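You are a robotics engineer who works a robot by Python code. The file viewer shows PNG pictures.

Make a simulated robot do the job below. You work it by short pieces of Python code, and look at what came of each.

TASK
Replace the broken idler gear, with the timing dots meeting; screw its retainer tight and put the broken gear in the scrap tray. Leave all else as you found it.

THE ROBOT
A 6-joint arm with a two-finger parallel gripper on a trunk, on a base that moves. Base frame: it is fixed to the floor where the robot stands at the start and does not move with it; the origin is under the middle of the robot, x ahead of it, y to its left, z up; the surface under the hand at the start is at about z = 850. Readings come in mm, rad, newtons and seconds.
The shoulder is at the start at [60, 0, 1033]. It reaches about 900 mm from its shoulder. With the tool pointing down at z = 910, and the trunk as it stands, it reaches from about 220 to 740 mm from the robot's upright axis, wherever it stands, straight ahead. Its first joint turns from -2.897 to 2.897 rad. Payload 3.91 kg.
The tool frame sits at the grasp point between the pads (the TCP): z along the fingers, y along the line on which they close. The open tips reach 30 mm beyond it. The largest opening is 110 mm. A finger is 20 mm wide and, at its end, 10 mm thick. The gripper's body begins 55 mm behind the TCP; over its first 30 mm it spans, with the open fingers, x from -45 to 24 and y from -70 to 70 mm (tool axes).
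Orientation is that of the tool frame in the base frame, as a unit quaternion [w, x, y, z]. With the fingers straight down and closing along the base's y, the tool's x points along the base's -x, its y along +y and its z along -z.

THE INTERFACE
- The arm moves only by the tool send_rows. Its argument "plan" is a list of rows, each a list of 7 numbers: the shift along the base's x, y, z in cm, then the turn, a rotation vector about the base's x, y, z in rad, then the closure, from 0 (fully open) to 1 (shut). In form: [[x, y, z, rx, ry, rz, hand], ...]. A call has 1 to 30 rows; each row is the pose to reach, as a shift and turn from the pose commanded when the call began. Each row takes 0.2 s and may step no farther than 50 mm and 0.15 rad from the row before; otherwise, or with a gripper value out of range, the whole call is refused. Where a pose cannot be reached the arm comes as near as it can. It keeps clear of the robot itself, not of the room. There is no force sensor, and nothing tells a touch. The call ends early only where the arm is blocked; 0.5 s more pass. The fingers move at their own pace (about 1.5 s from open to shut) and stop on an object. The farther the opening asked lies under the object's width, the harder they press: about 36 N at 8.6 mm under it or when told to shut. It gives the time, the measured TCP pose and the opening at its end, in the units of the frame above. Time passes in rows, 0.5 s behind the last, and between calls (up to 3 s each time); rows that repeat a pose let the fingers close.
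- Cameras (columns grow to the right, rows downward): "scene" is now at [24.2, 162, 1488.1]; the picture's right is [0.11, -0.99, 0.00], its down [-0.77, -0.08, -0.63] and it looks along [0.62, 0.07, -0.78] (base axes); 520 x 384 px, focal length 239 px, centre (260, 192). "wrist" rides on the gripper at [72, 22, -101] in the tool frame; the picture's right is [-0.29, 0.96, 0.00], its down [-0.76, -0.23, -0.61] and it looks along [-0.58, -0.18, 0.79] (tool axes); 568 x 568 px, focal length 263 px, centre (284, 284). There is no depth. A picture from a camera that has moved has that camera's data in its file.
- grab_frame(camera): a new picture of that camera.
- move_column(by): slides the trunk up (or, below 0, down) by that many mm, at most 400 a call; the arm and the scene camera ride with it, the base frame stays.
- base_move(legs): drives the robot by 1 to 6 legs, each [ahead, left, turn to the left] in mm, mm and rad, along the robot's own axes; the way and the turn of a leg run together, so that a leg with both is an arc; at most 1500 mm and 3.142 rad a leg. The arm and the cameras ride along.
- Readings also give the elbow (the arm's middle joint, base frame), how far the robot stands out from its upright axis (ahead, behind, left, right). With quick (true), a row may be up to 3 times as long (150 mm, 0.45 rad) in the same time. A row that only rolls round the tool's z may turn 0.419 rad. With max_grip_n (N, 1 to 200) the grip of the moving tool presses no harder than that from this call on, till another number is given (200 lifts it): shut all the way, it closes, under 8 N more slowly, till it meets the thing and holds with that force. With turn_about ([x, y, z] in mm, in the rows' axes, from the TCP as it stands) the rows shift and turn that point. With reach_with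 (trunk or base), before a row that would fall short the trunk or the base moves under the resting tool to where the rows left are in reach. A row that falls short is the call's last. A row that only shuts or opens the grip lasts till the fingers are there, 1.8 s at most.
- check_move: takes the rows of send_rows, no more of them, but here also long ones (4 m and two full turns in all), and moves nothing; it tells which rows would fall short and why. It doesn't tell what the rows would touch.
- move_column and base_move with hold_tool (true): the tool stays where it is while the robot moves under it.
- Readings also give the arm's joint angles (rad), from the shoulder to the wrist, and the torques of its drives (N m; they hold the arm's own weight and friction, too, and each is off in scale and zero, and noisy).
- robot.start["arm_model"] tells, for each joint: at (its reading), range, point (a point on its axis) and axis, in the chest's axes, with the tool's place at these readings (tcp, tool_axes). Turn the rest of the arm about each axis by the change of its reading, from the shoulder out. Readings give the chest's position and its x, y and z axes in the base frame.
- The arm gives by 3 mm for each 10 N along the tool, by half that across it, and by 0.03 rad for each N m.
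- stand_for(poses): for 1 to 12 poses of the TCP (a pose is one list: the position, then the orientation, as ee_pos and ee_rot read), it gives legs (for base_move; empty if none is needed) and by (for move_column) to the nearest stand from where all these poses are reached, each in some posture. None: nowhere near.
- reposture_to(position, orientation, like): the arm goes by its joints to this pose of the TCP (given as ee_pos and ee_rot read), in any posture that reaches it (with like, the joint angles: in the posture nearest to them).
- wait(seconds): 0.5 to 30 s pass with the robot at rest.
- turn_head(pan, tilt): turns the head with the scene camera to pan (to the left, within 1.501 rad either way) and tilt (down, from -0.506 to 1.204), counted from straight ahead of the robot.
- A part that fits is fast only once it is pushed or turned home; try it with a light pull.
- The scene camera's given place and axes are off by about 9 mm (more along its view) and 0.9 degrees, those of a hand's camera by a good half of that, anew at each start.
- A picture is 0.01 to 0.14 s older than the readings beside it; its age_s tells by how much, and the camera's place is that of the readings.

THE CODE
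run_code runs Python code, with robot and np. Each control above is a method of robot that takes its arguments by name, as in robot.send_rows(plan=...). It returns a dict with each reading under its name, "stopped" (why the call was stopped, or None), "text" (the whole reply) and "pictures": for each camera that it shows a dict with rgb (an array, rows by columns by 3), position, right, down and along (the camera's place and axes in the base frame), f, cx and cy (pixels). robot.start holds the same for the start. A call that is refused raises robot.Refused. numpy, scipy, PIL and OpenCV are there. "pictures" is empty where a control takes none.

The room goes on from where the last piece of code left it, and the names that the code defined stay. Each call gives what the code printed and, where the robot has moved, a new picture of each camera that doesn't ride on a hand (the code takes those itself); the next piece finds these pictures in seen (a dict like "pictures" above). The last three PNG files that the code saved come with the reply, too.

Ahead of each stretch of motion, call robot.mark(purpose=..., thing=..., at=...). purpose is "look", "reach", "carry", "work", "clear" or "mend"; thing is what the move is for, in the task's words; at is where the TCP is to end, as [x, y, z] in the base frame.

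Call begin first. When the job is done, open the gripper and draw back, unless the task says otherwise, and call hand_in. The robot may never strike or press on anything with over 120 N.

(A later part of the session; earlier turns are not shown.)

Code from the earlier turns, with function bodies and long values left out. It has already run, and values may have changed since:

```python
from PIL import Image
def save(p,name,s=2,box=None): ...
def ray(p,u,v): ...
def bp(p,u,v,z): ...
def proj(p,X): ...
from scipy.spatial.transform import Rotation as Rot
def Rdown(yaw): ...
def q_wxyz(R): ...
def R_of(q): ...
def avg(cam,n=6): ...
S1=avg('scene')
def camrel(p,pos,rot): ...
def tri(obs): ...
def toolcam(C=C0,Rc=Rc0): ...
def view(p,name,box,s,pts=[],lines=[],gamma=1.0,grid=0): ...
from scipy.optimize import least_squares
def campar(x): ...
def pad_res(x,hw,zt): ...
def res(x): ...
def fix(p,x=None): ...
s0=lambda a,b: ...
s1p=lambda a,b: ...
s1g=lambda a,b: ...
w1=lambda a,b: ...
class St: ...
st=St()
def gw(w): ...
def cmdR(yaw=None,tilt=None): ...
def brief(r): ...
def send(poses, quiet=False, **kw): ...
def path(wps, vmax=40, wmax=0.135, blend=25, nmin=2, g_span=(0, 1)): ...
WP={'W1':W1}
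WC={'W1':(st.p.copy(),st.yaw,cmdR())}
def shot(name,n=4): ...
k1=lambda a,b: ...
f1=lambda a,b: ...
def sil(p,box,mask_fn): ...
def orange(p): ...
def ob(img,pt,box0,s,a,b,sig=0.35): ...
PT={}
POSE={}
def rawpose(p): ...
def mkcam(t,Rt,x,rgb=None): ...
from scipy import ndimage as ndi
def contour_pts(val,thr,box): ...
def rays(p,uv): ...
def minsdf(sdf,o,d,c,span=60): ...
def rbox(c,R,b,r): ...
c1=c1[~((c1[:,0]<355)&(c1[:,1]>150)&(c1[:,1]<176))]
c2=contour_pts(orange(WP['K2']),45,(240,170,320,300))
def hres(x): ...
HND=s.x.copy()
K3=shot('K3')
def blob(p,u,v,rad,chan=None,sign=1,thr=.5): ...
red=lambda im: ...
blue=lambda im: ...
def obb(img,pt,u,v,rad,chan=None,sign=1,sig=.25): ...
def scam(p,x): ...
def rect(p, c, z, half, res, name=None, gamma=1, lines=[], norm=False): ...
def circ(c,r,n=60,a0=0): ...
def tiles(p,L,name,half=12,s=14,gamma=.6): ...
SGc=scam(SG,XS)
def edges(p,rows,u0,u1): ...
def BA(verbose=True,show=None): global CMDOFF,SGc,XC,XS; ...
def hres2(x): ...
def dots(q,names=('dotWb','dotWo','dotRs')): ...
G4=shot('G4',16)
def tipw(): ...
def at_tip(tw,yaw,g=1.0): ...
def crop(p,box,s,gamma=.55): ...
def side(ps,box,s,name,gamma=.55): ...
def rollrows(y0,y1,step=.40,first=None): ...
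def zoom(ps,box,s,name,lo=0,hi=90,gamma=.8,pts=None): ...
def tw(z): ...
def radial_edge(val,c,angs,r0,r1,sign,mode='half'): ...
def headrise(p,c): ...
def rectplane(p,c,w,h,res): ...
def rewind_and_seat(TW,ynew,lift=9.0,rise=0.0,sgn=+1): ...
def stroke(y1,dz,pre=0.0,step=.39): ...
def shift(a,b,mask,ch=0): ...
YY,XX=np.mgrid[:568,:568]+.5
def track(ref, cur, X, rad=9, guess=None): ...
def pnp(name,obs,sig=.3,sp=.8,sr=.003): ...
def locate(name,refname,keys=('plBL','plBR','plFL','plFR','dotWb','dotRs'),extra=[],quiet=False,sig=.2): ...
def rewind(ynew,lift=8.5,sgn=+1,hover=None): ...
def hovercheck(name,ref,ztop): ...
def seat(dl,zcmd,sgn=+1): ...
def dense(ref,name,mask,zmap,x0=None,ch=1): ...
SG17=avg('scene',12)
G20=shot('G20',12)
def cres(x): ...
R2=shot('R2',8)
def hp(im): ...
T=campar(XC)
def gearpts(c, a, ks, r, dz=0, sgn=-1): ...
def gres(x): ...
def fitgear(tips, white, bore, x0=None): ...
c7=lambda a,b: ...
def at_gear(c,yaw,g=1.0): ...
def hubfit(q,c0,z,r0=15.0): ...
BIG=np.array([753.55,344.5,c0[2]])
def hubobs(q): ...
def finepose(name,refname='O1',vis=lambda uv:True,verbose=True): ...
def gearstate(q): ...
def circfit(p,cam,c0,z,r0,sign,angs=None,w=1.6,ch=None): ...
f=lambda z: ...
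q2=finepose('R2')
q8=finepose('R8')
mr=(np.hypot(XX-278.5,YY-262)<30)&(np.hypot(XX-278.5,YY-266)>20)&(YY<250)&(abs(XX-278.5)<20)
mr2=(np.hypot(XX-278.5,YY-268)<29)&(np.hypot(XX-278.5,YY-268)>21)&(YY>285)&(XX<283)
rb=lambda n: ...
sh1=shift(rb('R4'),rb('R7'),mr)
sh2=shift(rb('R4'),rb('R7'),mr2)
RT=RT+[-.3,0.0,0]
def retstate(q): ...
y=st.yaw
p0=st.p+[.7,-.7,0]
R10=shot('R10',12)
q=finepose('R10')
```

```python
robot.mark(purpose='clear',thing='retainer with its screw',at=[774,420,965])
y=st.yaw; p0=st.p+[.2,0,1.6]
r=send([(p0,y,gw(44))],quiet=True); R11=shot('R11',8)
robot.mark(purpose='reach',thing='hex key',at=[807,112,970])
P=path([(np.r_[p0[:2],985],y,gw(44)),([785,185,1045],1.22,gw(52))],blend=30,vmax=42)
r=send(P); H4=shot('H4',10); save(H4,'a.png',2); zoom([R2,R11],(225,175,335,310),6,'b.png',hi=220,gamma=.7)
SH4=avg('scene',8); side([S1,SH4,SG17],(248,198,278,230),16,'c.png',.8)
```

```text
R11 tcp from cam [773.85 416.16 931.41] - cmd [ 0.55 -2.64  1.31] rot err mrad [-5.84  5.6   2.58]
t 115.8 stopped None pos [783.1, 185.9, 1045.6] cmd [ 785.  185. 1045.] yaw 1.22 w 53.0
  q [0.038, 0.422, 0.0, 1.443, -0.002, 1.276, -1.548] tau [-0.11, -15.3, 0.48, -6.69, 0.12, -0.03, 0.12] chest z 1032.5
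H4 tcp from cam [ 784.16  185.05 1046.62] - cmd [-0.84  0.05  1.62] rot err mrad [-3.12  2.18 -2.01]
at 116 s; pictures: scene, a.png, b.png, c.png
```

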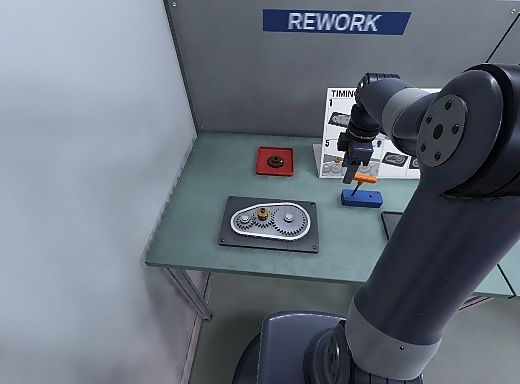

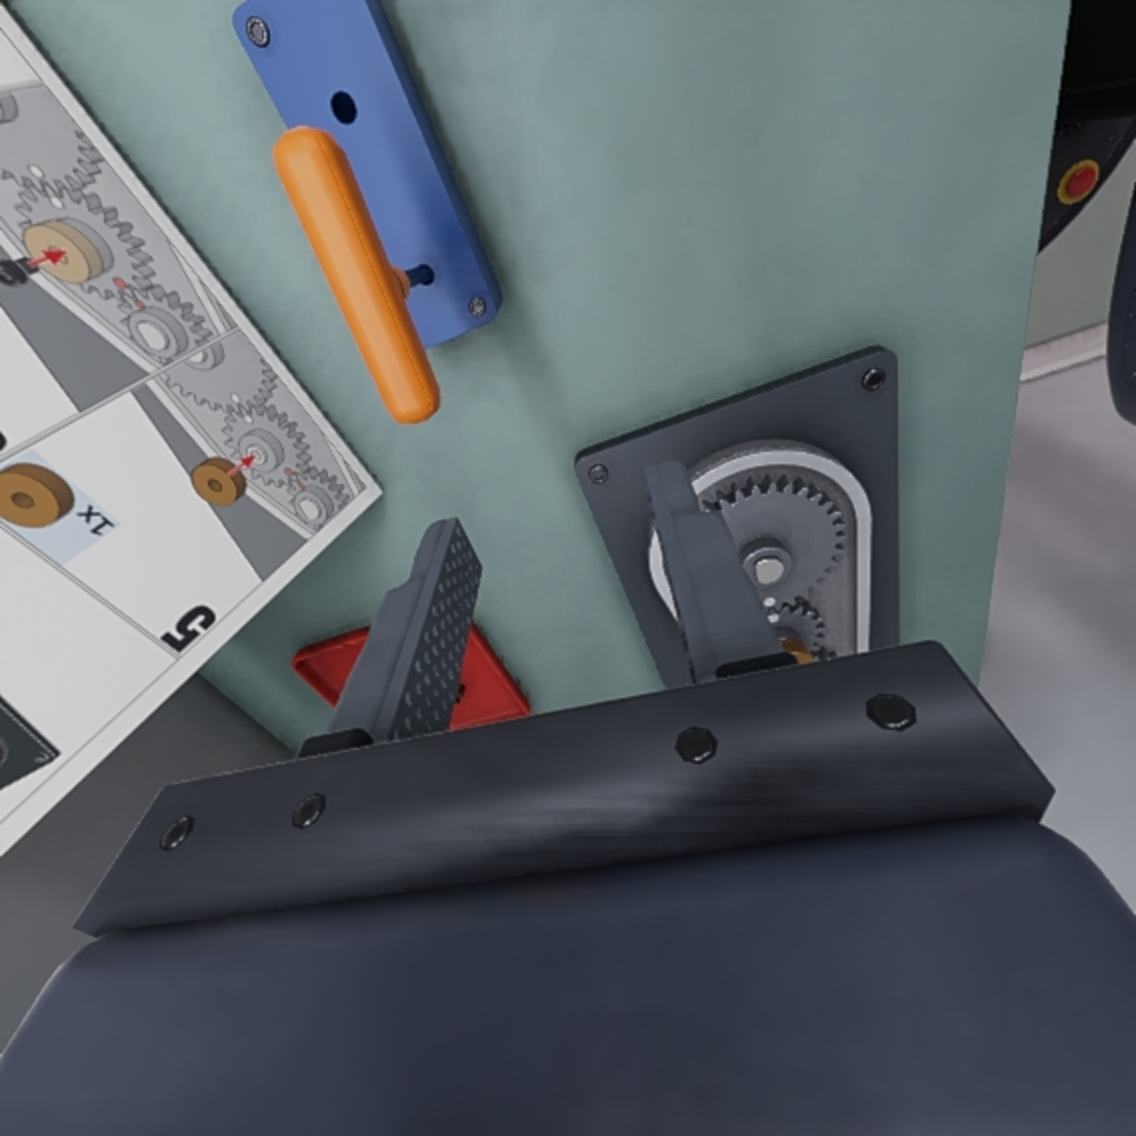

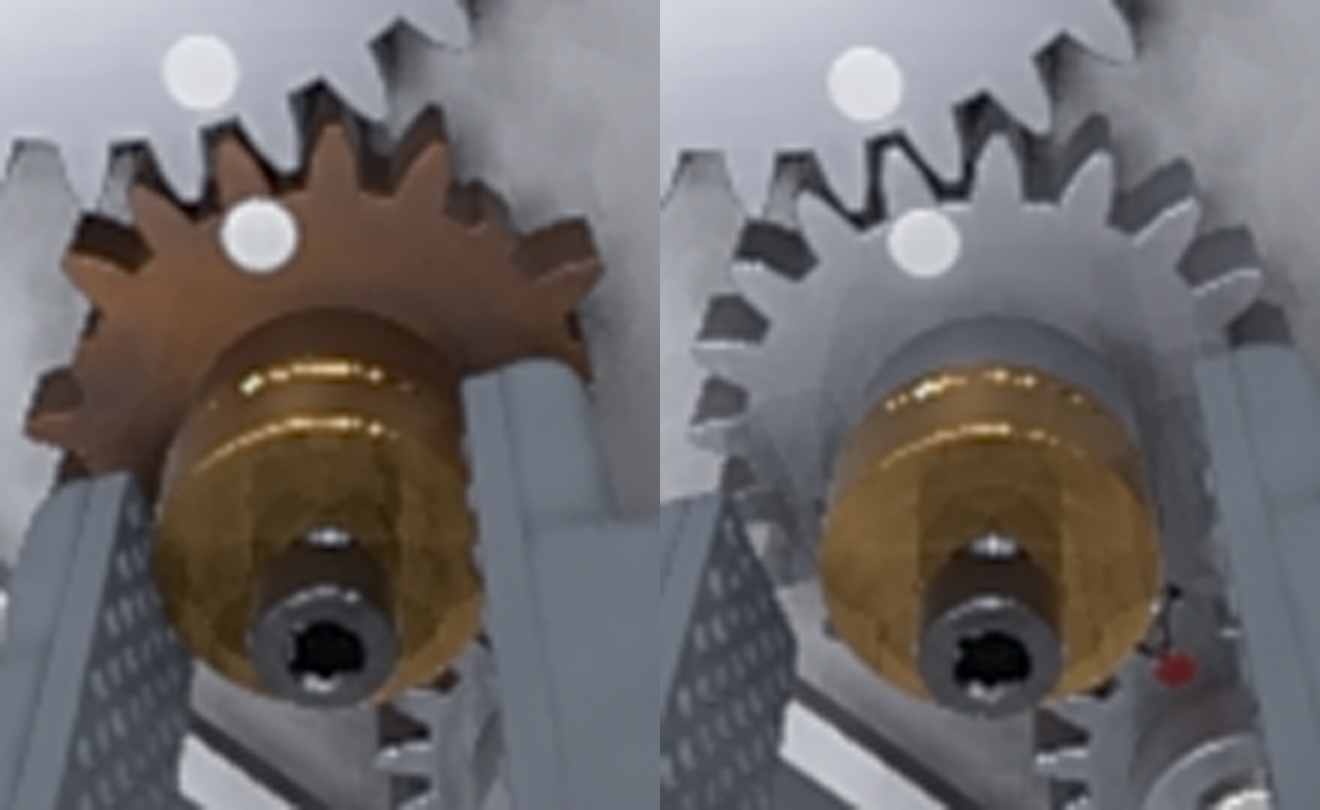

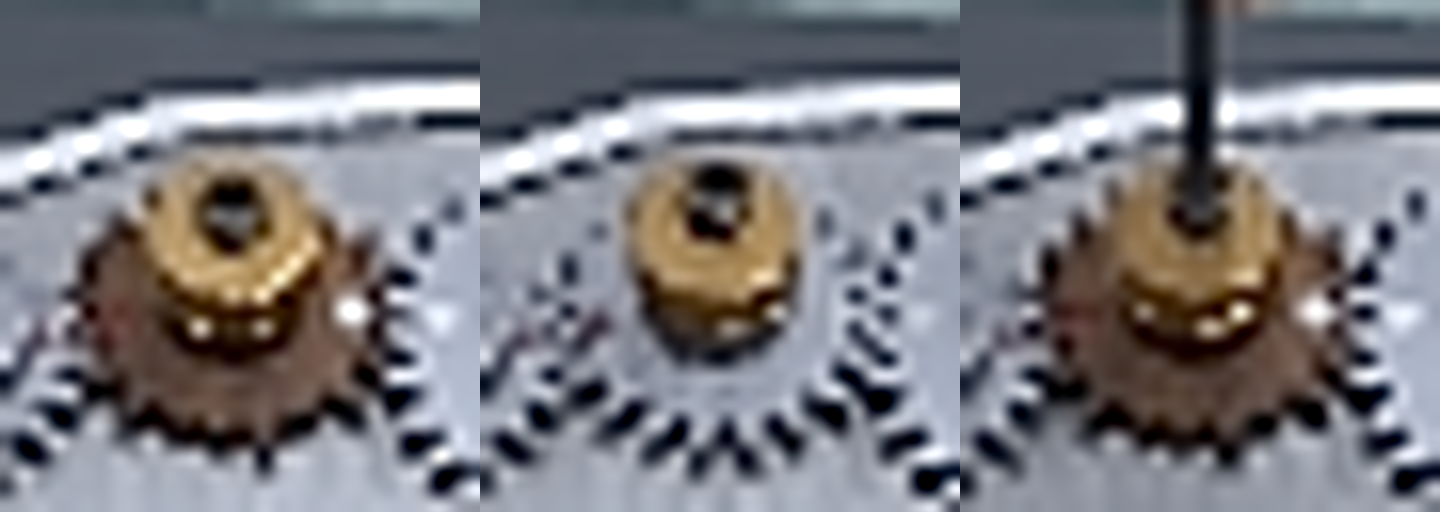

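```python
h4=locate('H4','H1',keys=('hole','scrA','scrB','plBR','plFR'),sig=.3)
cH=contour_pts(orange(WP['H4']),45,(130,58,225,216)); cH=cH[~((cH[:,0]>194)&(cH[:,1]>128)&(cH[:,1]<152))]
# shape again from the first two views, with today's calibration
def hres(x):
    R=Rot.from_euler('z',x[3]).as_matrix(); f=rbox(x[:3],R,x[4:7],x[7])
    return np.concatenate([minsdf(f,*rays(POSE[i],c),x[:3]) for i,c in(('K1',c1),('K2',c2))])
s=least_squares(hres,HND,loss='soft_l1',f_scale=.3); HND=s.x.copy(); print('orig',HND,np.std(s.fun))
KH=PT['keyhole'].copy()
def keypose(x):
    c=np.array([x[0],x[1],x[3]]); ax=c-KH; ax/=np.linalg.norm(ax); ax=c-(KH+.8*np.r_[ax[:2]/np.hypot(*ax[:2])*min(1,np.hypot(*ax[:2])/.07),0]); ax/=np.linalg.norm(ax)
    tilt=Rot.from_rotvec(np.cross([0,0,1],ax)); return c,tilt,ax
def kres(x,views):
    c,tilt,ax=keypose(x); R=(tilt*Rot.from_euler('z',x[2])).as_matrix(); f=rbox(c,R,HND[4:7],HND[7])
    return np.concatenate([minsdf(f,*rays(q,cc),c) for q,cc in views]+[[(x[3]-(HND[2]-.3))/.3]])
s=least_squares(kres,[804,105,1.19,967],args=([(h4,cH)],),loss='soft_l1',f_scale=.3); KP=s.x.copy(); print(KP,np.std(s.fun),keypose(KP)[2]*1000)
c,tilt,ax=keypose(KP); print('scene check',(proj(SGc,c)-[335,160])*14,(proj(SGc,HND[:3])-[335,160])*14)
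side([S1,SH4],(335,160,385,210),14,'a.png',.8)
```

```text
H4 n 2 maxres 0.09 tcp [ 784.5   185.23 1046.03] -cmd [-0.5   0.23  1.03] rot [-3.03  0.6  -2.02]
orig [806.66 113.82 967.66   1.19  39.35   8.6    9.14   7.63] 0.16894128815087014
[800.2  110.87   1.19 968.6 ] 0.3028858252916058 [-70.06 -34.92 996.93]
scene check [394.9  246.01] [366.97 229.04]
at 116 s; pictures: a.png
```

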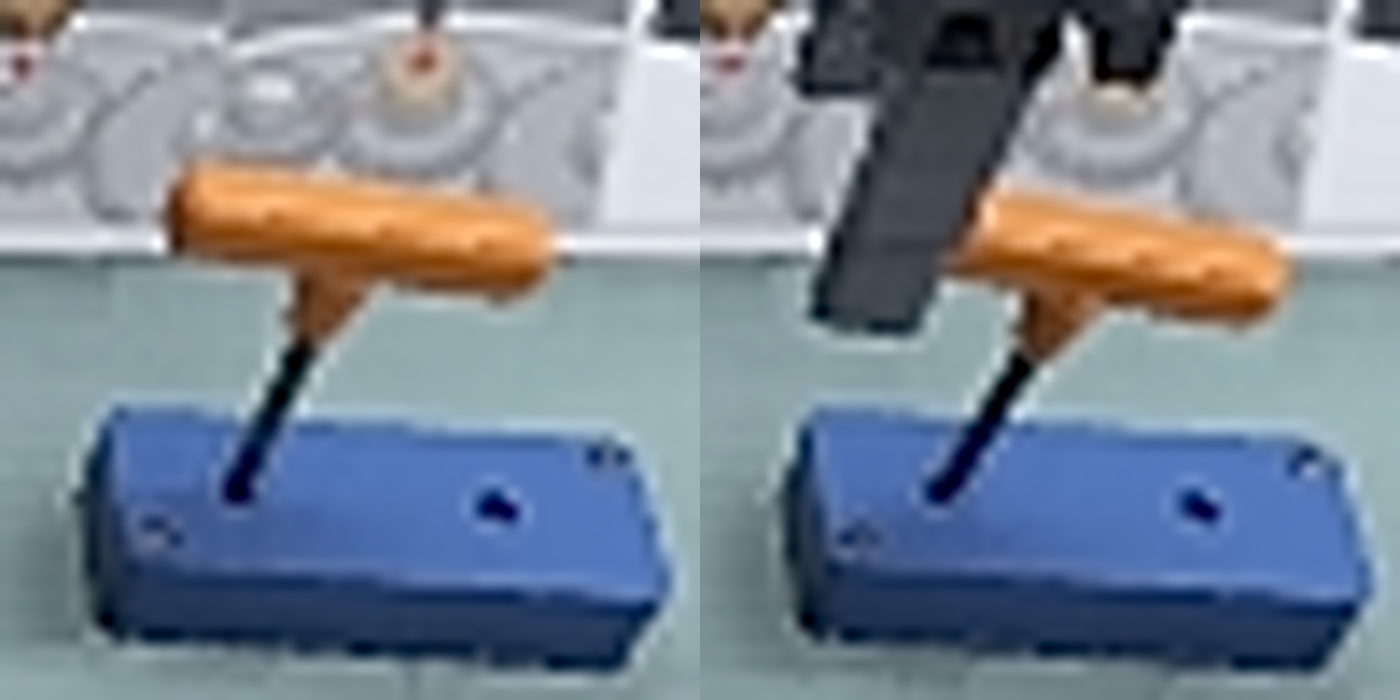

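```python
def withtilt(P,t1,a=0.,b=1.):
    r0=st.tilt.as_rotvec(); r1=t1.as_rotvec(); n=len(P)
    return [(p,y,g,Rot.from_rotvec(r0+(r1-r0)*np.clip(((i+1)/n-a)/(b-a),0,1))) for i,(p,y,g) in enumerate(P)]
c,tilt,ax=keypose(np.array([800.1,110.0,1.19,967.5]))
P=withtilt(path([(c+ax*54,1.19,gw(48))],vmax=30),tilt)
r=send(P); H5=shot('H5',10); save(H5,'a.png',2)
```

```text
t 117.3 stopped None pos [796.6, 107.9, 1021.3] cmd [ 796.19  107.61 1021.31] yaw 1.19 w 48.0
  q [0.215, 0.531, 0.0, 1.363, 0.08, 1.204, -1.721] tau [0.44, -16.29, 0.12, -6.37, 0.29, 0.05, 0.11] chest z 1032.4
H5 tcp from cam [ 797.66  107.03 1023.76] - cmd [ 1.47 -0.58  2.45] rot err mrad [ 1.15 -1.39 -3.6 ]
at 117 s; pictures: scene, a.png
```

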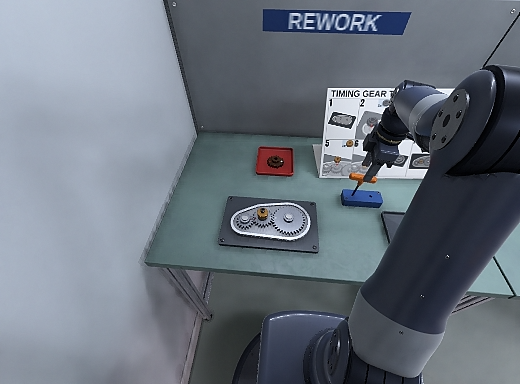

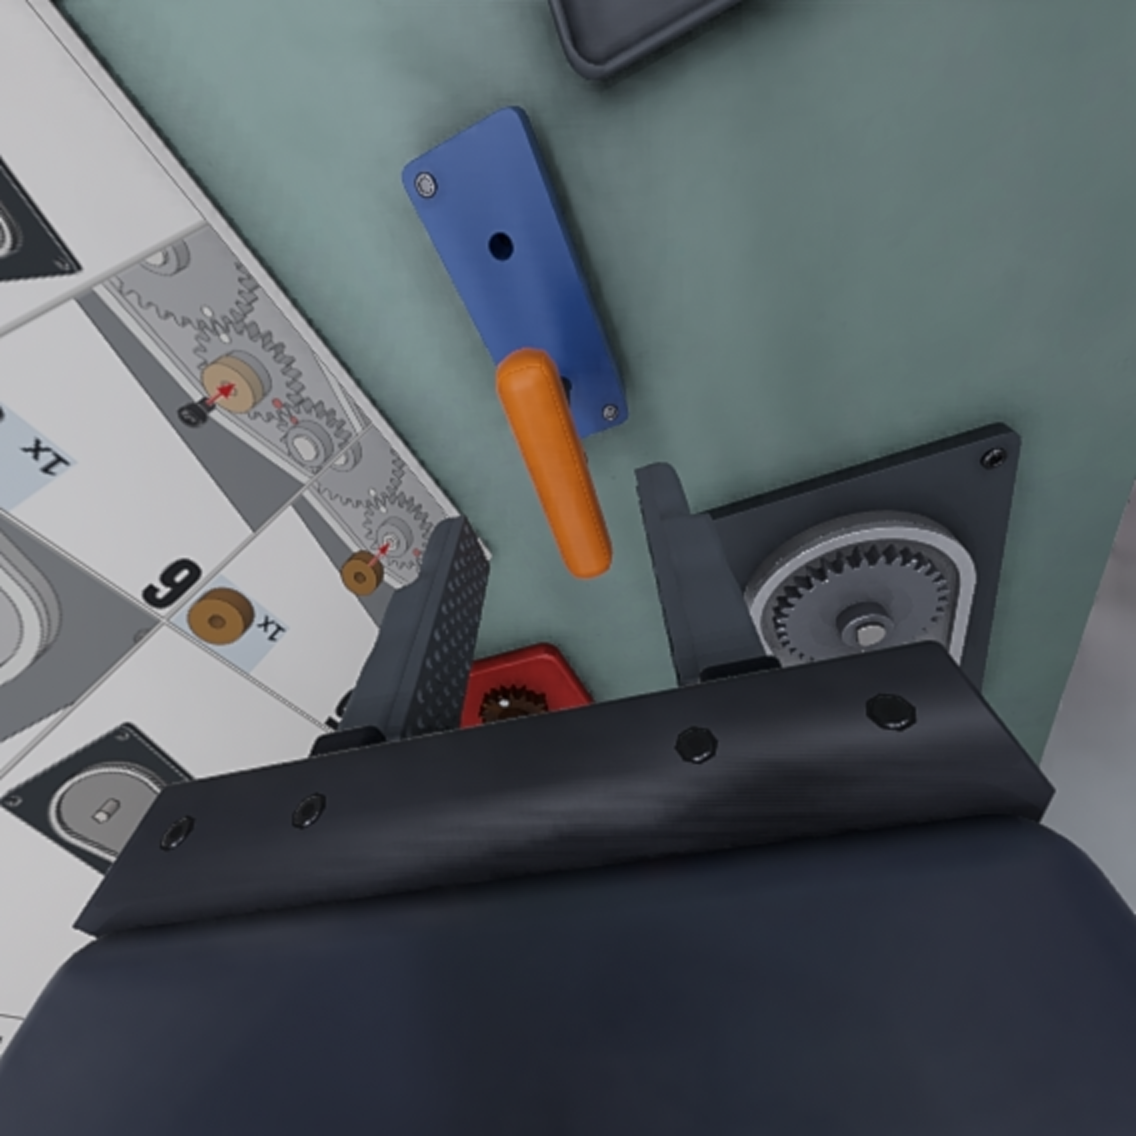

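```python
def locate2(name,ref,keys,rad=7,thr=.55,win=5):
    cur=fix(WP[name]); obs=[]
    for it in range(2):
        obs=[]
        for k in keys:
            t=track(POSE[ref],cur,PT[k],rad=rad)
            if t is not None and t[1]>thr: obs.append((PT[k],t[0],k,round(t[1],2)))
        cur,e=pnp(name,obs,.3)
    print(name,[(o[2],o[3]) for o in obs],'maxres',round(e,2),'tcp',cur['tcp'],'-cmd',cur['tcp']-WC[name][0]); return cur
h4=locate2('H4','H1',('hole','scrA','scrB','plBR','plFR')); h5=locate2('H5','H1',('hole','scrA','scrB','plFR'))
cH5=contour_pts(orange(WP['H5']),45,(240,168,312,295)); cH5=cH5[~((cH5[:,0]>288)&(cH5[:,1]>218)&(cH5[:,1]<238))]
s=least_squares(kres,KP,args=([(h4,cH),(h5,cH5)],),loss='soft_l1',f_scale=.3); KP=s.x.copy(); print(KP,KP[2],np.std(s.fun),keypose(KP)[2]*1000)
def kres2(x,views):
    R=(Rot.from_rotvec([x[4],x[5],0])*Rot.from_euler('z',x[2])).as_matrix(); c=np.array([x[0],x[1],x[3]]); f=rbox(c,R,HND[4:7],HND[7]); m=c-R[:,2]*(c[2]-KH[2])/R[2,2]
    return np.concatenate([minsdf(f,*rays(q,cc),c) for q,cc in views]+[(m-KH)[:2]/1.0*.3])
s=least_squares(kres2,np.r_[KP,.035,-.07],args=([(h4,cH),(h5,cH5)],),loss='soft_l1',f_scale=.3); print(s.x,s.x[4:]*1000,np.std(s.fun))
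c,tilt,ax=keypose(KP); print('handle in tool',h5['Rt'].T@(c-h5['tcp']),'axis in tool',h5['Rt'].T@ax*1000)
```

```text
H4 [('hole', np.float64(0.98)), ('scrA', np.float64(0.67)), ('plBR', np.float64(0.76)), ('plFR', np.float64(0.9))] maxres 1.47 tcp [ 785.07  184.36 1045.4 ] -cmd [ 0.07 -0.64  0.4 ]
H5 [('hole', np.float64(0.98)), ('scrA', np.float64(0.94)), ('scrB', np.float64(0.97)), ('plFR', np.float64(0.97))] maxres 0.34 tcp [ 797.56  108.13 1021.95] -cmd [1.37 0.52 0.65]
[800.5  109.99   1.19 967.75] 1.1944936008994753 0.13578675244966334 [-67.9  -44.13 996.72]
[800.48 109.96   1.2  967.75   0.06  -0.05] [ 59.52 -49.42] 0.12569051921706825
handle in tool [ 0.98  0.81 54.3 ] axis in tool [  -3.68   -5.89 -999.98]
at 117 s; pictures: none, as the robot has not moved
```

```python
c,tilt,ax=keypose(KP); pg=c+2.4*ax-[.9,.3,.4]
P=withtilt(path([(pg,1.193,gw(32))],vmax=25),tilt,0,.6); P+=[(P[-1][0],P[-1][1],1.0,tilt)]
r=send(P); H6=shot('H6',8); zoom([K3,H6],(225,185,330,360),6,'a.png',hi=200)
```

```text
t 119.2 stopped None pos [798.5, 109.2, 969.0] cmd [799.44 109.58 969.74] yaw 1.193 w 17.2
  q [0.208, 0.602, 0.0, 1.429, 0.084, 1.072, -1.733] tau [-0.01, -17.47, 0.17, -5.79, 0.21, -0.04, 0.04] chest z 1032.4
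H6 tcp from cam [798.22 108.8  969.2 ] - cmd [-1.21 -0.79 -0.54] rot err mrad [-1.16 -2.22  1.26]
at 119 s; pictures: scene, a.png
```

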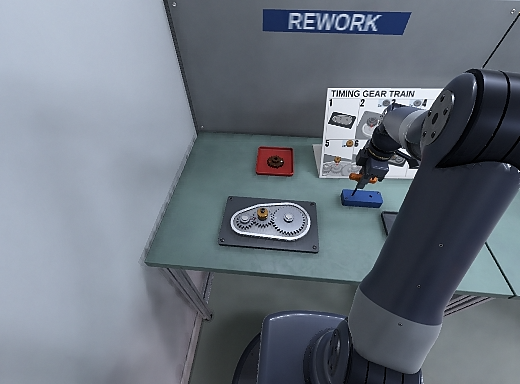

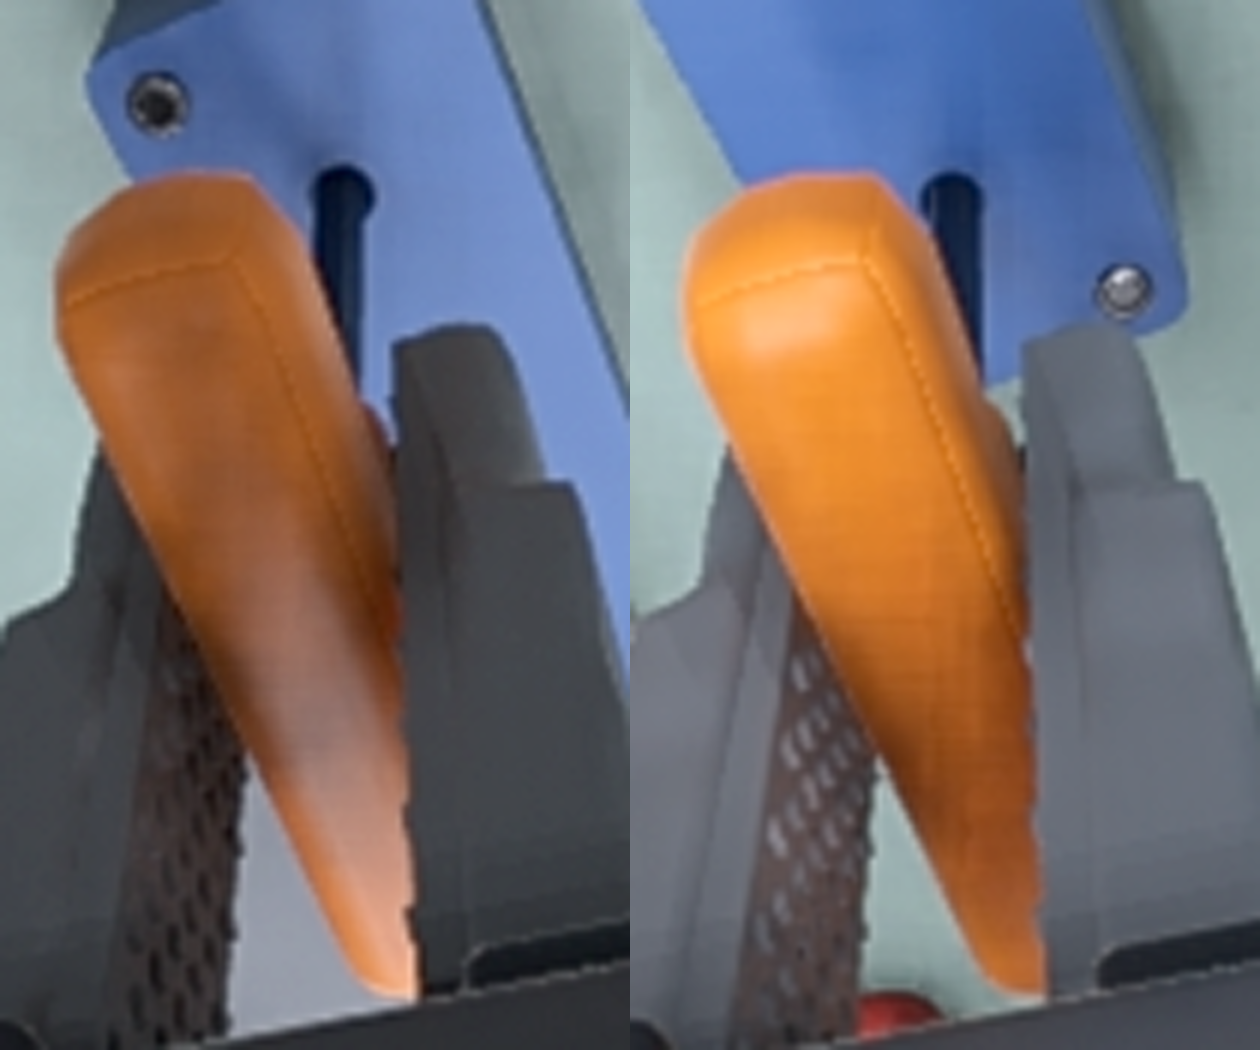

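```python
q11=finepose('R11'); cs=bp(q11,225+(991-660)/6,175+660/6,919.0); print(cs)
def hexphase(q,c,z,rs=(2.9,3.2,3.5)):
    g=q['rgb'].astype(float).mean(2); a=np.radians(np.arange(0,360,3)); out=[]
    edge=[]
    for t in a:
        r_=np.arange(2,5,.03); uv=proj(q,np.stack([c[0]+r_*np.cos(t),c[1]+r_*np.sin(t),np.full(len(r_),z)],-1)); pr=np.minimum(ndi.map_coordinates(g,[uv[:,1]-.5,uv[:,0]-.5],order=3),45)
        edge.append(r_[np.argmax(ndi.gaussian_filter1d(pr,6,order=1))])
    edge=np.array(edge); h=(edge*np.exp(6j*a)).mean(); return np.degrees(np.angle(h))/6,abs(h)*2,edge.mean()
print(hexphase(q11,cs,919))
ims=[rect(q11,cs,919,8,.03,None,.8,norm=(0,90)),rect(POSE['R10'],cs,919,8,.03,None,.8,norm=(0,90))]; Image.fromarray(np.hstack(ims)).save('a.png')
```

```text
R11 fixed 3 teeth 17 rms 0.85 tcp [773.24 417.4  931.  ] -cmd [-0.06 -1.4   0.9 ] rot [-8.26  3.7   1.52] big gear turn mrad -0.1
[774.55 420.95 919.  ]
(np.float64(-4.065991884367638), np.float64(0.21838522814936315), np.float64(3.223999999999992))
at 119 s; pictures: a.png
```

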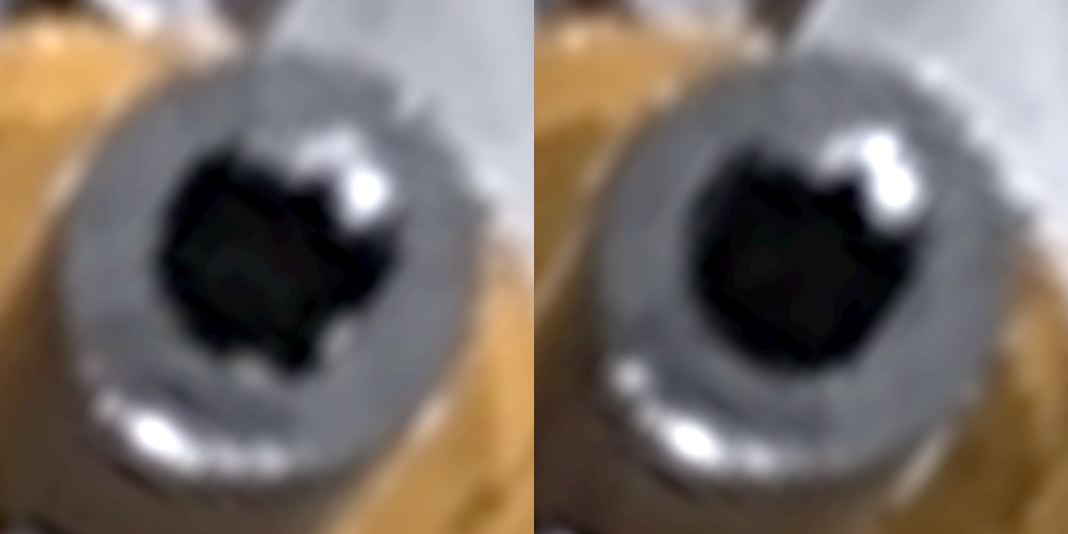

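```python
robot.mark(purpose='carry',thing='hex key to the retainer screw',at=[774,420,1034])
TIP=np.array([-1.0,-.7,118.7]); e=at_tip([773.4,420.6,1043-118.7],3.12)
p0=st.p.copy(); P=[(p0+ax*s_,st.yaw,1,st.tilt) for s_ in (8,22,40)]
sv=st.p.copy(); st.p=P[-1][0]
Q=path([(st.p+[-4,15,35],1.35,1),([785,300,1056],2.6,1),(e[0]+[0,0,8],3.1,1),e],blend=35,vmax=38,wmax=.135); st.p=sv
P+=withtilt(Q,Rot.identity(),0,.6); print(len(P))
r=send(P); st.tilt=Rot.identity(); G21=shot('G21',24); q=locate('G21','G11'); zoom([G21],(265,184,297,222),24,'a.png',hi=130); save(G21,'b.png',2)
```

```text
19
t 123.9 stopped None pos [775.1, 419.2, 1044.7] cmd [ 774.38  419.88 1043.  ] yaw 3.12 w 17.2
  q [-0.518, 0.37, 0.0, 1.518, -0.002, 1.253, -2.892] tau [0.41, -14.02, 0.26, -6.93, 0.12, 0.06, 0.11] chest z 1032.3
G21 tcp from cam [ 777.05  419.35 1044.32] - cmd [ 2.66 -0.53  1.32] rot err mrad [-1.43 -2.13 -2.19]
G21 n 6 maxres 0.22 tcp [ 775.9   417.93 1044.01] -cmd [ 1.52 -1.95  1.01] rot [-2.46 -0.81 -2.66]
at 124 s; pictures: scene, a.png, b.png
```

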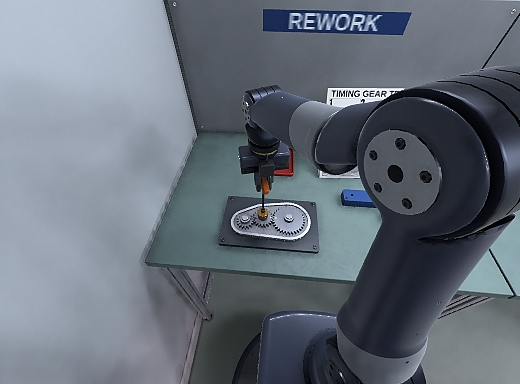

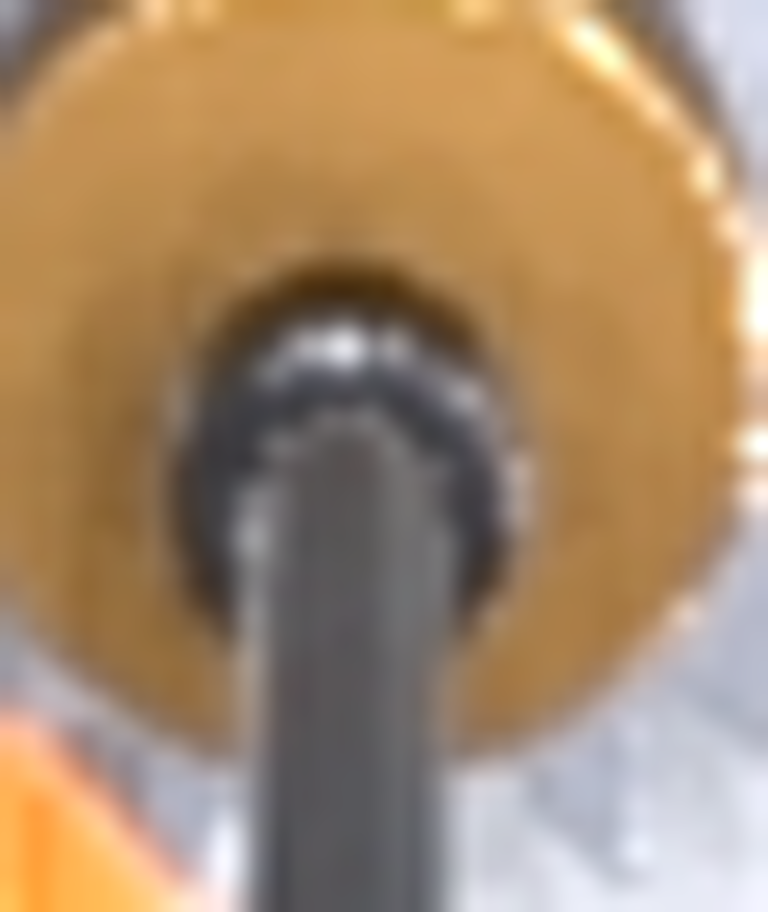

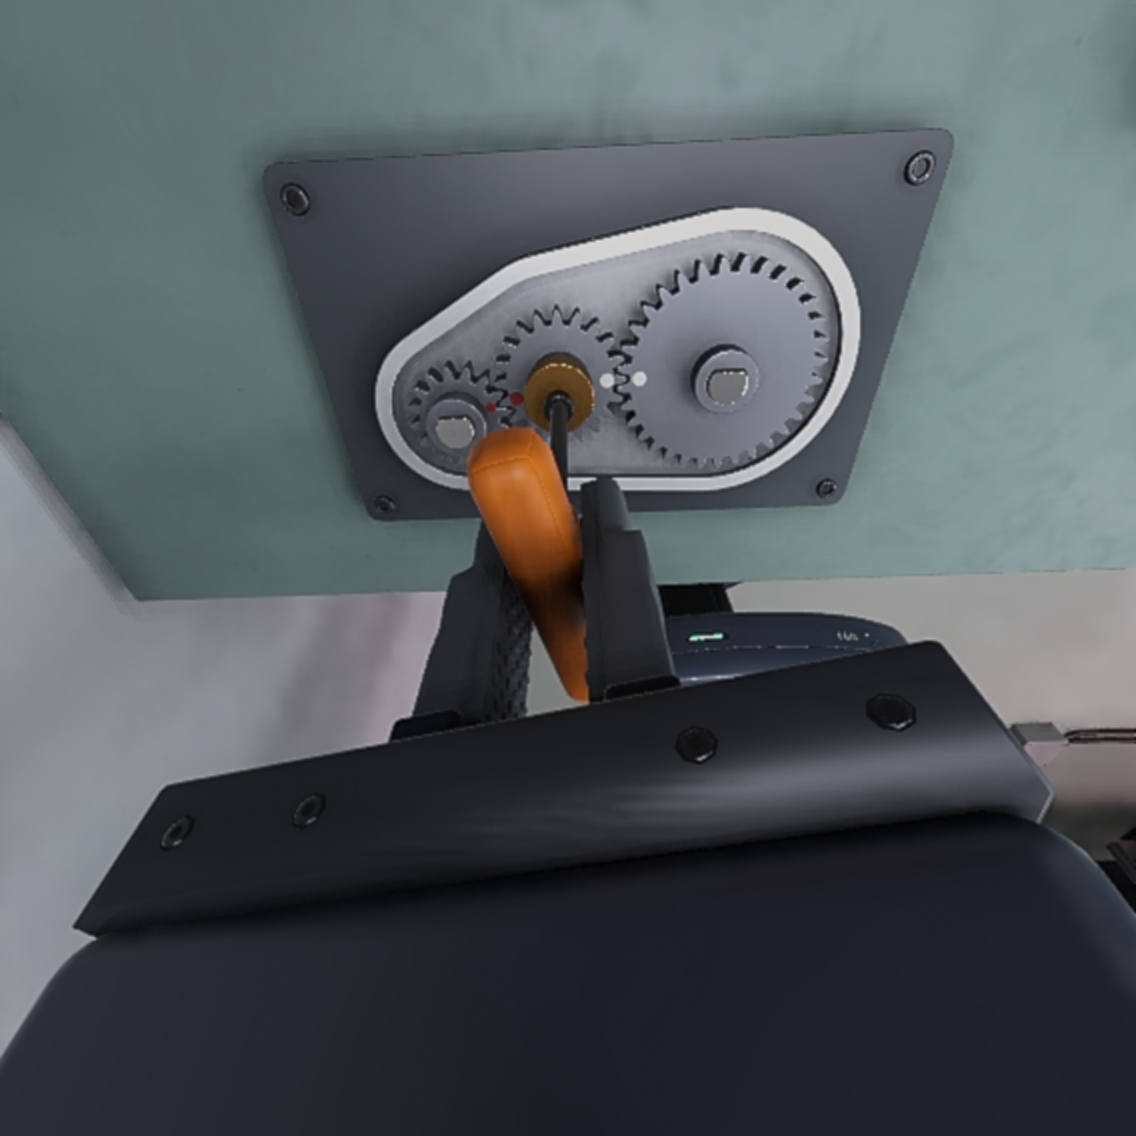

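```python
h=headrise(q,(279.4,203.6)); print(np.array(h))
gap=q['tcp'][2]-1037.9; TIP=bp(T,279.6,204.1,118.7); sk=bp(T,h[0]+.1,h[1]+9.4,118.7+gap); print(gap,TIP,sk,'socket world',q['tcp']+q['Rt']@sk)
d=cmdR().apply((sk-TIP)*[1,1,0]); print(d)
p0=st.p+d*[.8,1,0]
r=send([(p0+[0,0,-2],st.yaw,1),(p0+[0,0,-3.8],st.yaw,1)]); G22=shot('G22',20); q=locate('G22','G11')
h=headrise(q,(279.4,203.2)); gap=q['tcp'][2]-1037.9; sk=bp(T,h[0]+.1,h[1]+9.4,118.7+gap); print(np.array(h),gap,sk-TIP)
zoom([G21,G22],(267,188,293,218),24,'a.png',hi=130,pts=[[(279.6,204.1)],[(279.6,204.1),(h[0]+.1,h[1]+9.4)]])
```

```text
[278.97 195.   181.67  13.33]
6.110865759202397 [  0.09  -0.63 118.7 ] [ -2.17  -1.87 124.81] socket world [773.88 419.55 919.19]
[-2.23  1.3   0.  ]
t 124.6 stopped None pos [773.2, 420.9, 1039.9] cmd [ 772.6   421.17 1039.2 ] yaw 3.12 w 17.2
  q [-0.522, 0.368, 0.0, 1.534, -0.002, 1.239, -2.887] tau [0.09, -13.79, 0.52, -6.49, 0.11, -0.05, 0.07] chest z 1032.3
G22 tcp from cam [ 773.83  419.32 1039.96] - cmd [ 1.23 -1.85  0.76] rot err mrad [-3.01  0.43 -4.04]
G22 n 6 maxres 0.4 tcp [ 773.54  418.62 1039.77] -cmd [ 0.94 -2.56  0.57] rot [-1.56 -0.07 -3.9 ]
[279.04 193.46 179.94  13.52] 1.869848882414999 [ 0.47 -0.28  1.87]
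at 125 s; pictures: scene, a.png
```

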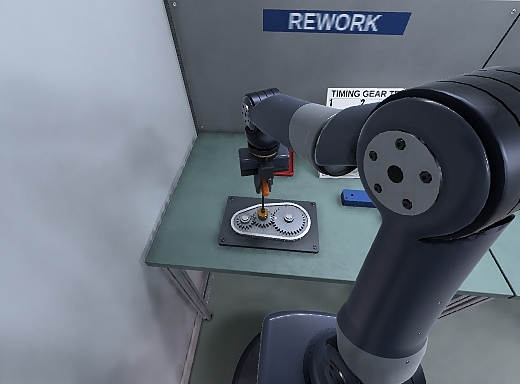

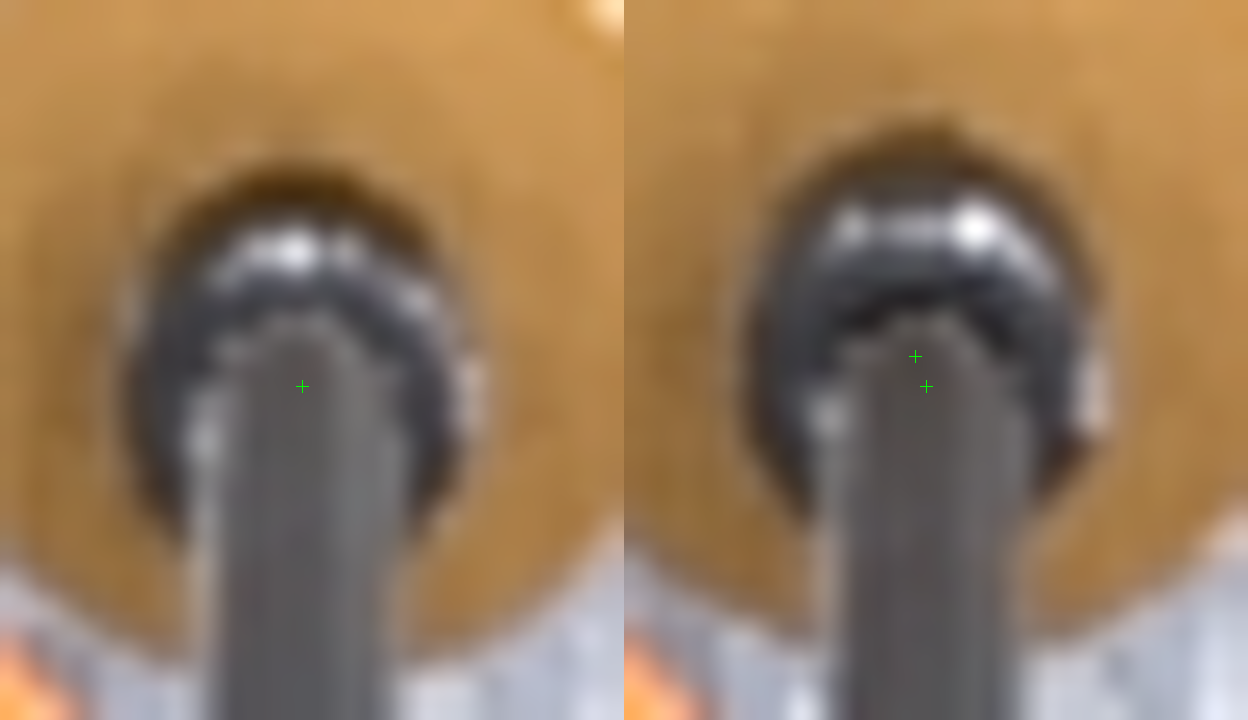

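```python
robot.mark(purpose='work',thing='screw the retainer tight',at=[773,420,1029])
r=send(seat([.2,-.1,0],1031.8,sgn=-1)); G23=shot('G23',12); q=locate('G23','G11'); zoom([G20,G23],(257,178,307,230),12,'a.png',hi=160); print(tipw())
```

```text
t 126.0 stopped None pos [772.1, 421.3, 1032.6] cmd [ 772.68  421.3  1031.8 ] yaw 2.92 w 17.2
  q [-0.525, 0.377, 0.0, 1.548, -0.003, 1.218, -2.684] tau [0.25, -13.85, 0.4, -5.86, 0.54, -0.09, 0.07] chest z 1032.3
G23 tcp from cam [ 774.29  420.87 1034.38] - cmd [ 1.61 -0.44  2.58] rot err mrad [-4.58 -2.37 -2.17]
G23 n 5 maxres 0.09 tcp [ 773.35  419.73 1032.51] -cmd [ 0.67 -1.57  0.71] rot [-5.53  0.64 -0.99]
[772.9  421.89 913.1 ]
at 126 s; pictures: scene, a.png
```

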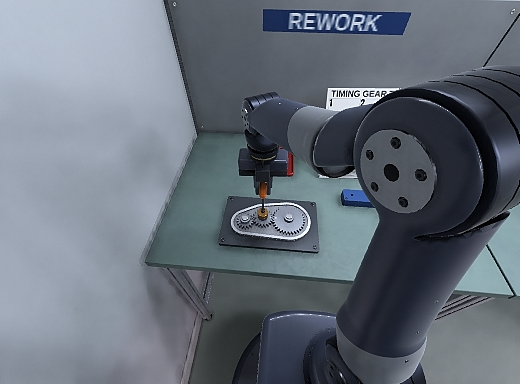

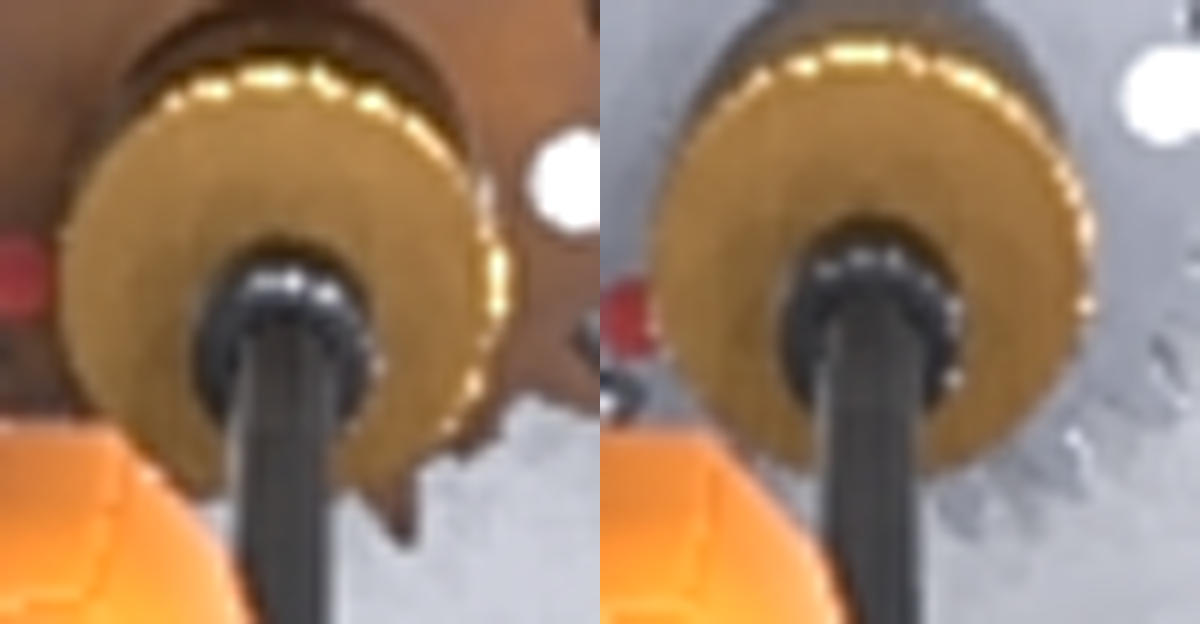

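```python
TW=np.array([772.8,421.1,tipw()[2]])
r=send(stroke(-2.66,-1.1,-1.3)); G24=shot('G24',12); q=locate('G24','G4'); zoom([G4,G24],(257,175,307,230),12,'a.png',hi=160); print(np.array(headrise(q,(279.6,205.5))))
```

```text
t 129.4 stopped None pos [772.7, 420.2, 1031.1] cmd [ 773.01  420.5  1029.4 ] yaw -2.66 w 17.2
  q [-0.524, 0.377, 0.0, 1.552, -0.005, 1.211, 2.892] tau [0.56, -12.22, 0.4, -4.78, 0.62, -0.01, 0.08] chest z 1032.3
G24 tcp from cam [ 773.54  419.02 1031.33] - cmd [ 0.54 -1.48  1.93] rot err mrad [-4.27 -4.5   1.13]
G24 n 6 maxres 0.29 tcp [ 773.01  419.32 1031.27] -cmd [ 0.   -1.18  1.87] rot [-5.01 -2.92  3.16]
[279.49 195.86 182.45  13.41]
at 129 s; pictures: scene, a.png
```

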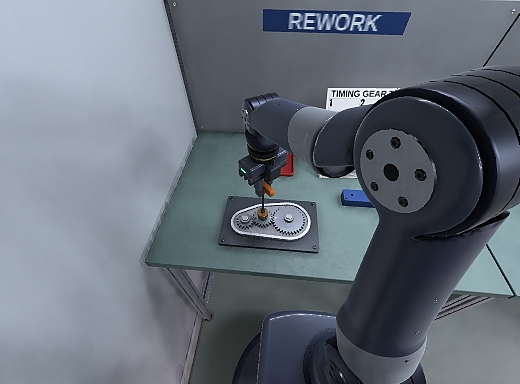

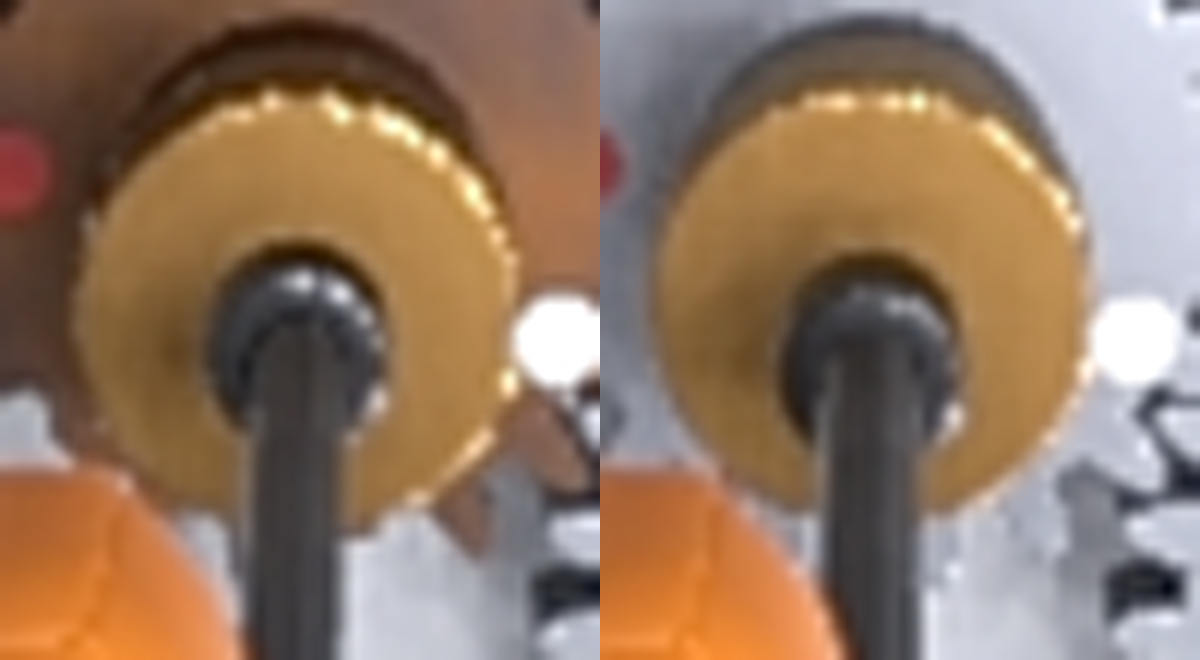

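```python
def hover2(name,floor,tipv=204.1):
    q=shot(name,16); q=locate(name,'G23' if name>'G25' else 'G21',keys=('plBL','plBR','plFL','plFR','dotWb')); gap=q['tcp'][2]-(floor+4.5)
    c=proj(T,[TIP[0],TIP[1],118.7+gap]); h=headrise(q,(c[0],c[1]-1.0)); h=headrise(q,(h[0],h[1]+8.8))
    E=edges(q,range(211,216),272,288); ut=np.median(E[:,1:].mean(1))+.15
    sk=bp(T,h[0]+.25,h[1]+9.5,118.7+gap); tp=bp(T,ut,tipv,118.7)
    print('gap',round(gap,2),'sock px',np.array([h[0]+.25,h[1]+9.5]),'tip u',round(ut,2),'delta tool',sk-tp)
    zoom([q],(267,188,293,218),24,'a.png',hi=130,pts=[[(h[0]+.25,h[1]+9.5),(ut,tipv)]])
    return (sk-tp)*[1,1,0]
TW=np.array([772.8,421.0,0])
r=send(rewind(-2.66+5.336,lift=8.5,sgn=-1)); dl=hover2('G25',1031.3)
```

```text
t 133.1 stopped None pos [770.6, 420.8, 1037.7] cmd [ 772.44  420.48 1038.2 ] yaw 2.676 w 17.2
  q [-0.522, 0.365, 0.0, 1.545, 0.003, 1.23, -2.45] tau [-0.1, -13.44, 0.16, -6.4, 0.18, -0.06, 0.06] chest z 1032.3
G25 tcp from cam [ 772.11  418.71 1039.08] - cmd [-0.33 -1.77  0.88] rot err mrad [ 1.77 -0.16  3.32]
G25 n 4 maxres 0.91 tcp [ 771.7   418.91 1038.3 ] -cmd [-0.74 -1.57  0.1 ] rot [5.05 0.67 1.84]
gap 2.5 sock px [278.98 205.04] tip u 280.05 delta tool [-1.39 -1.4   2.5 ]
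at 133 s; pictures: scene, a.png
```

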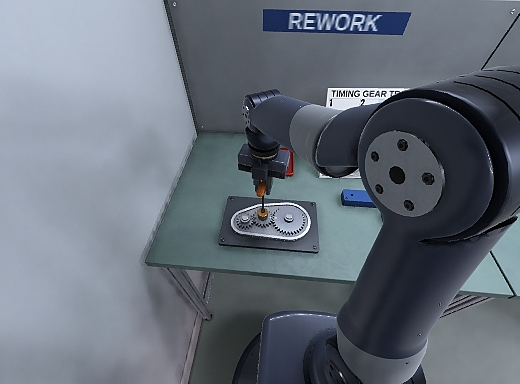

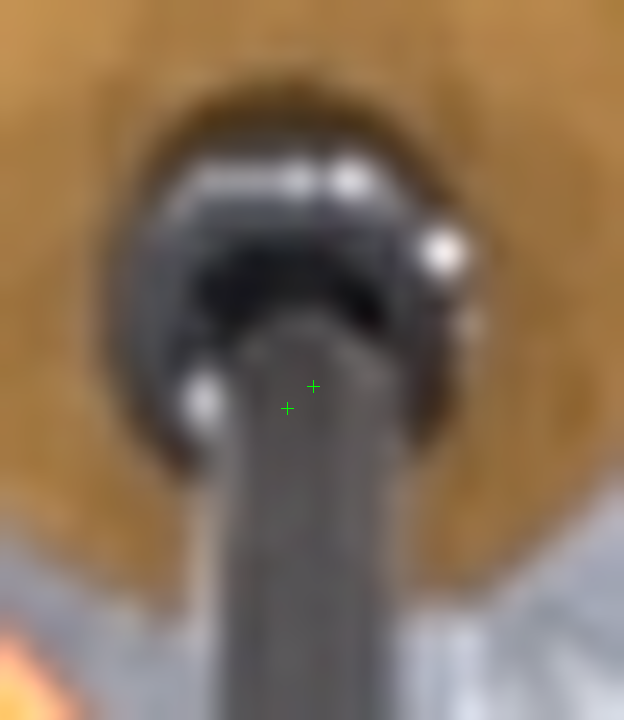

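```python
def headedge(p,u0=279.3):
    R=ndi.gaussian_filter(p['rgb'][...,0].astype(float),.4)
    def cross(pr,xs):
        bg=np.median(pr[:15]); k=np.argmax(pr<.68*bg); return xs[k]
    vs=np.arange(187.5,200,.1); cols=np.arange(-3,3.1,1)
    v=np.mean([cross(ndi.map_coordinates(R,[vs-.5,np.full(len(vs),u0+c-.5)],order=3),vs)-(7.2-np.sqrt(7.2**2-c*c)) for c in cols])
    us=np.arange(11.5,2,-.1); L=[];Rr=[]
    for dv in (5,6,7,8):
        L.append(cross(ndi.map_coordinates(R,[np.full(len(us),v+dv-.5),u0-us-.5],order=3),u0-us)); Rr.append(cross(ndi.map_coordinates(R,[np.full(len(us),v+dv-.5),u0+us-.5],order=3),u0+us))
    return (np.median(L)+np.median(Rr))/2,v
for n in('G21','G22','G23','G24','G25'): print(n,np.array(headedge(WP[n])))
def hovdelta(name,floor,tipu=279.7,tipv=204.0):
    q=POSE[name]; gap=q['tcp'][2]-(floor+4.5); u,v=headedge(q); u,v=headedge(q,u)
    sk=bp(T,u+.3,v+9.4,118.7+gap); tp=bp(T,tipu,tipv,118.7); print('gap',round(gap,2),'sock',np.array([u+.3,v+9.4]),'delta',sk-tp)
    zoom([q],(267,188,293,218),24,'a.png',hi=130,pts=[[(u+.3,v+9.4),(tipu,tipv)]]); return (sk-tp)*[1,1,0]
dl=hovdelta('G25',1031.3)
assert abs(dl[0]-1.3)<.6 and abs(dl[1])<.7
r=send(seat(dl,1030.0,sgn=-1)); G26=shot('G26',10); q=locate('G26','G23',keys=('plBL','plBR','plFL','plFR','dotWb')); zoom([G23,G26],(257,178,307,230),12,'b.png',hi=160); print(tipw())
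```

```text
G21 [279.15 194.61]
G22 [279.4  193.27]
G23 [279.7 195.3]
G24 [279.82 195.53]
G25 [278.1 191.4]
gap 2.5 sock [278.35 200.83] delta [ 2.05 -0.58  2.5 ]
Traceback (most recent call last):
  File "code95", line 18, in <module>
    assert abs(dl[0]-1.3)<.6 and abs(dl[1])<.7
           ^^^^^^^^^^^^^^^^^^^^^^^^^^^^^^^^^^^
AssertionError
at 133 s; pictures: a.png
```

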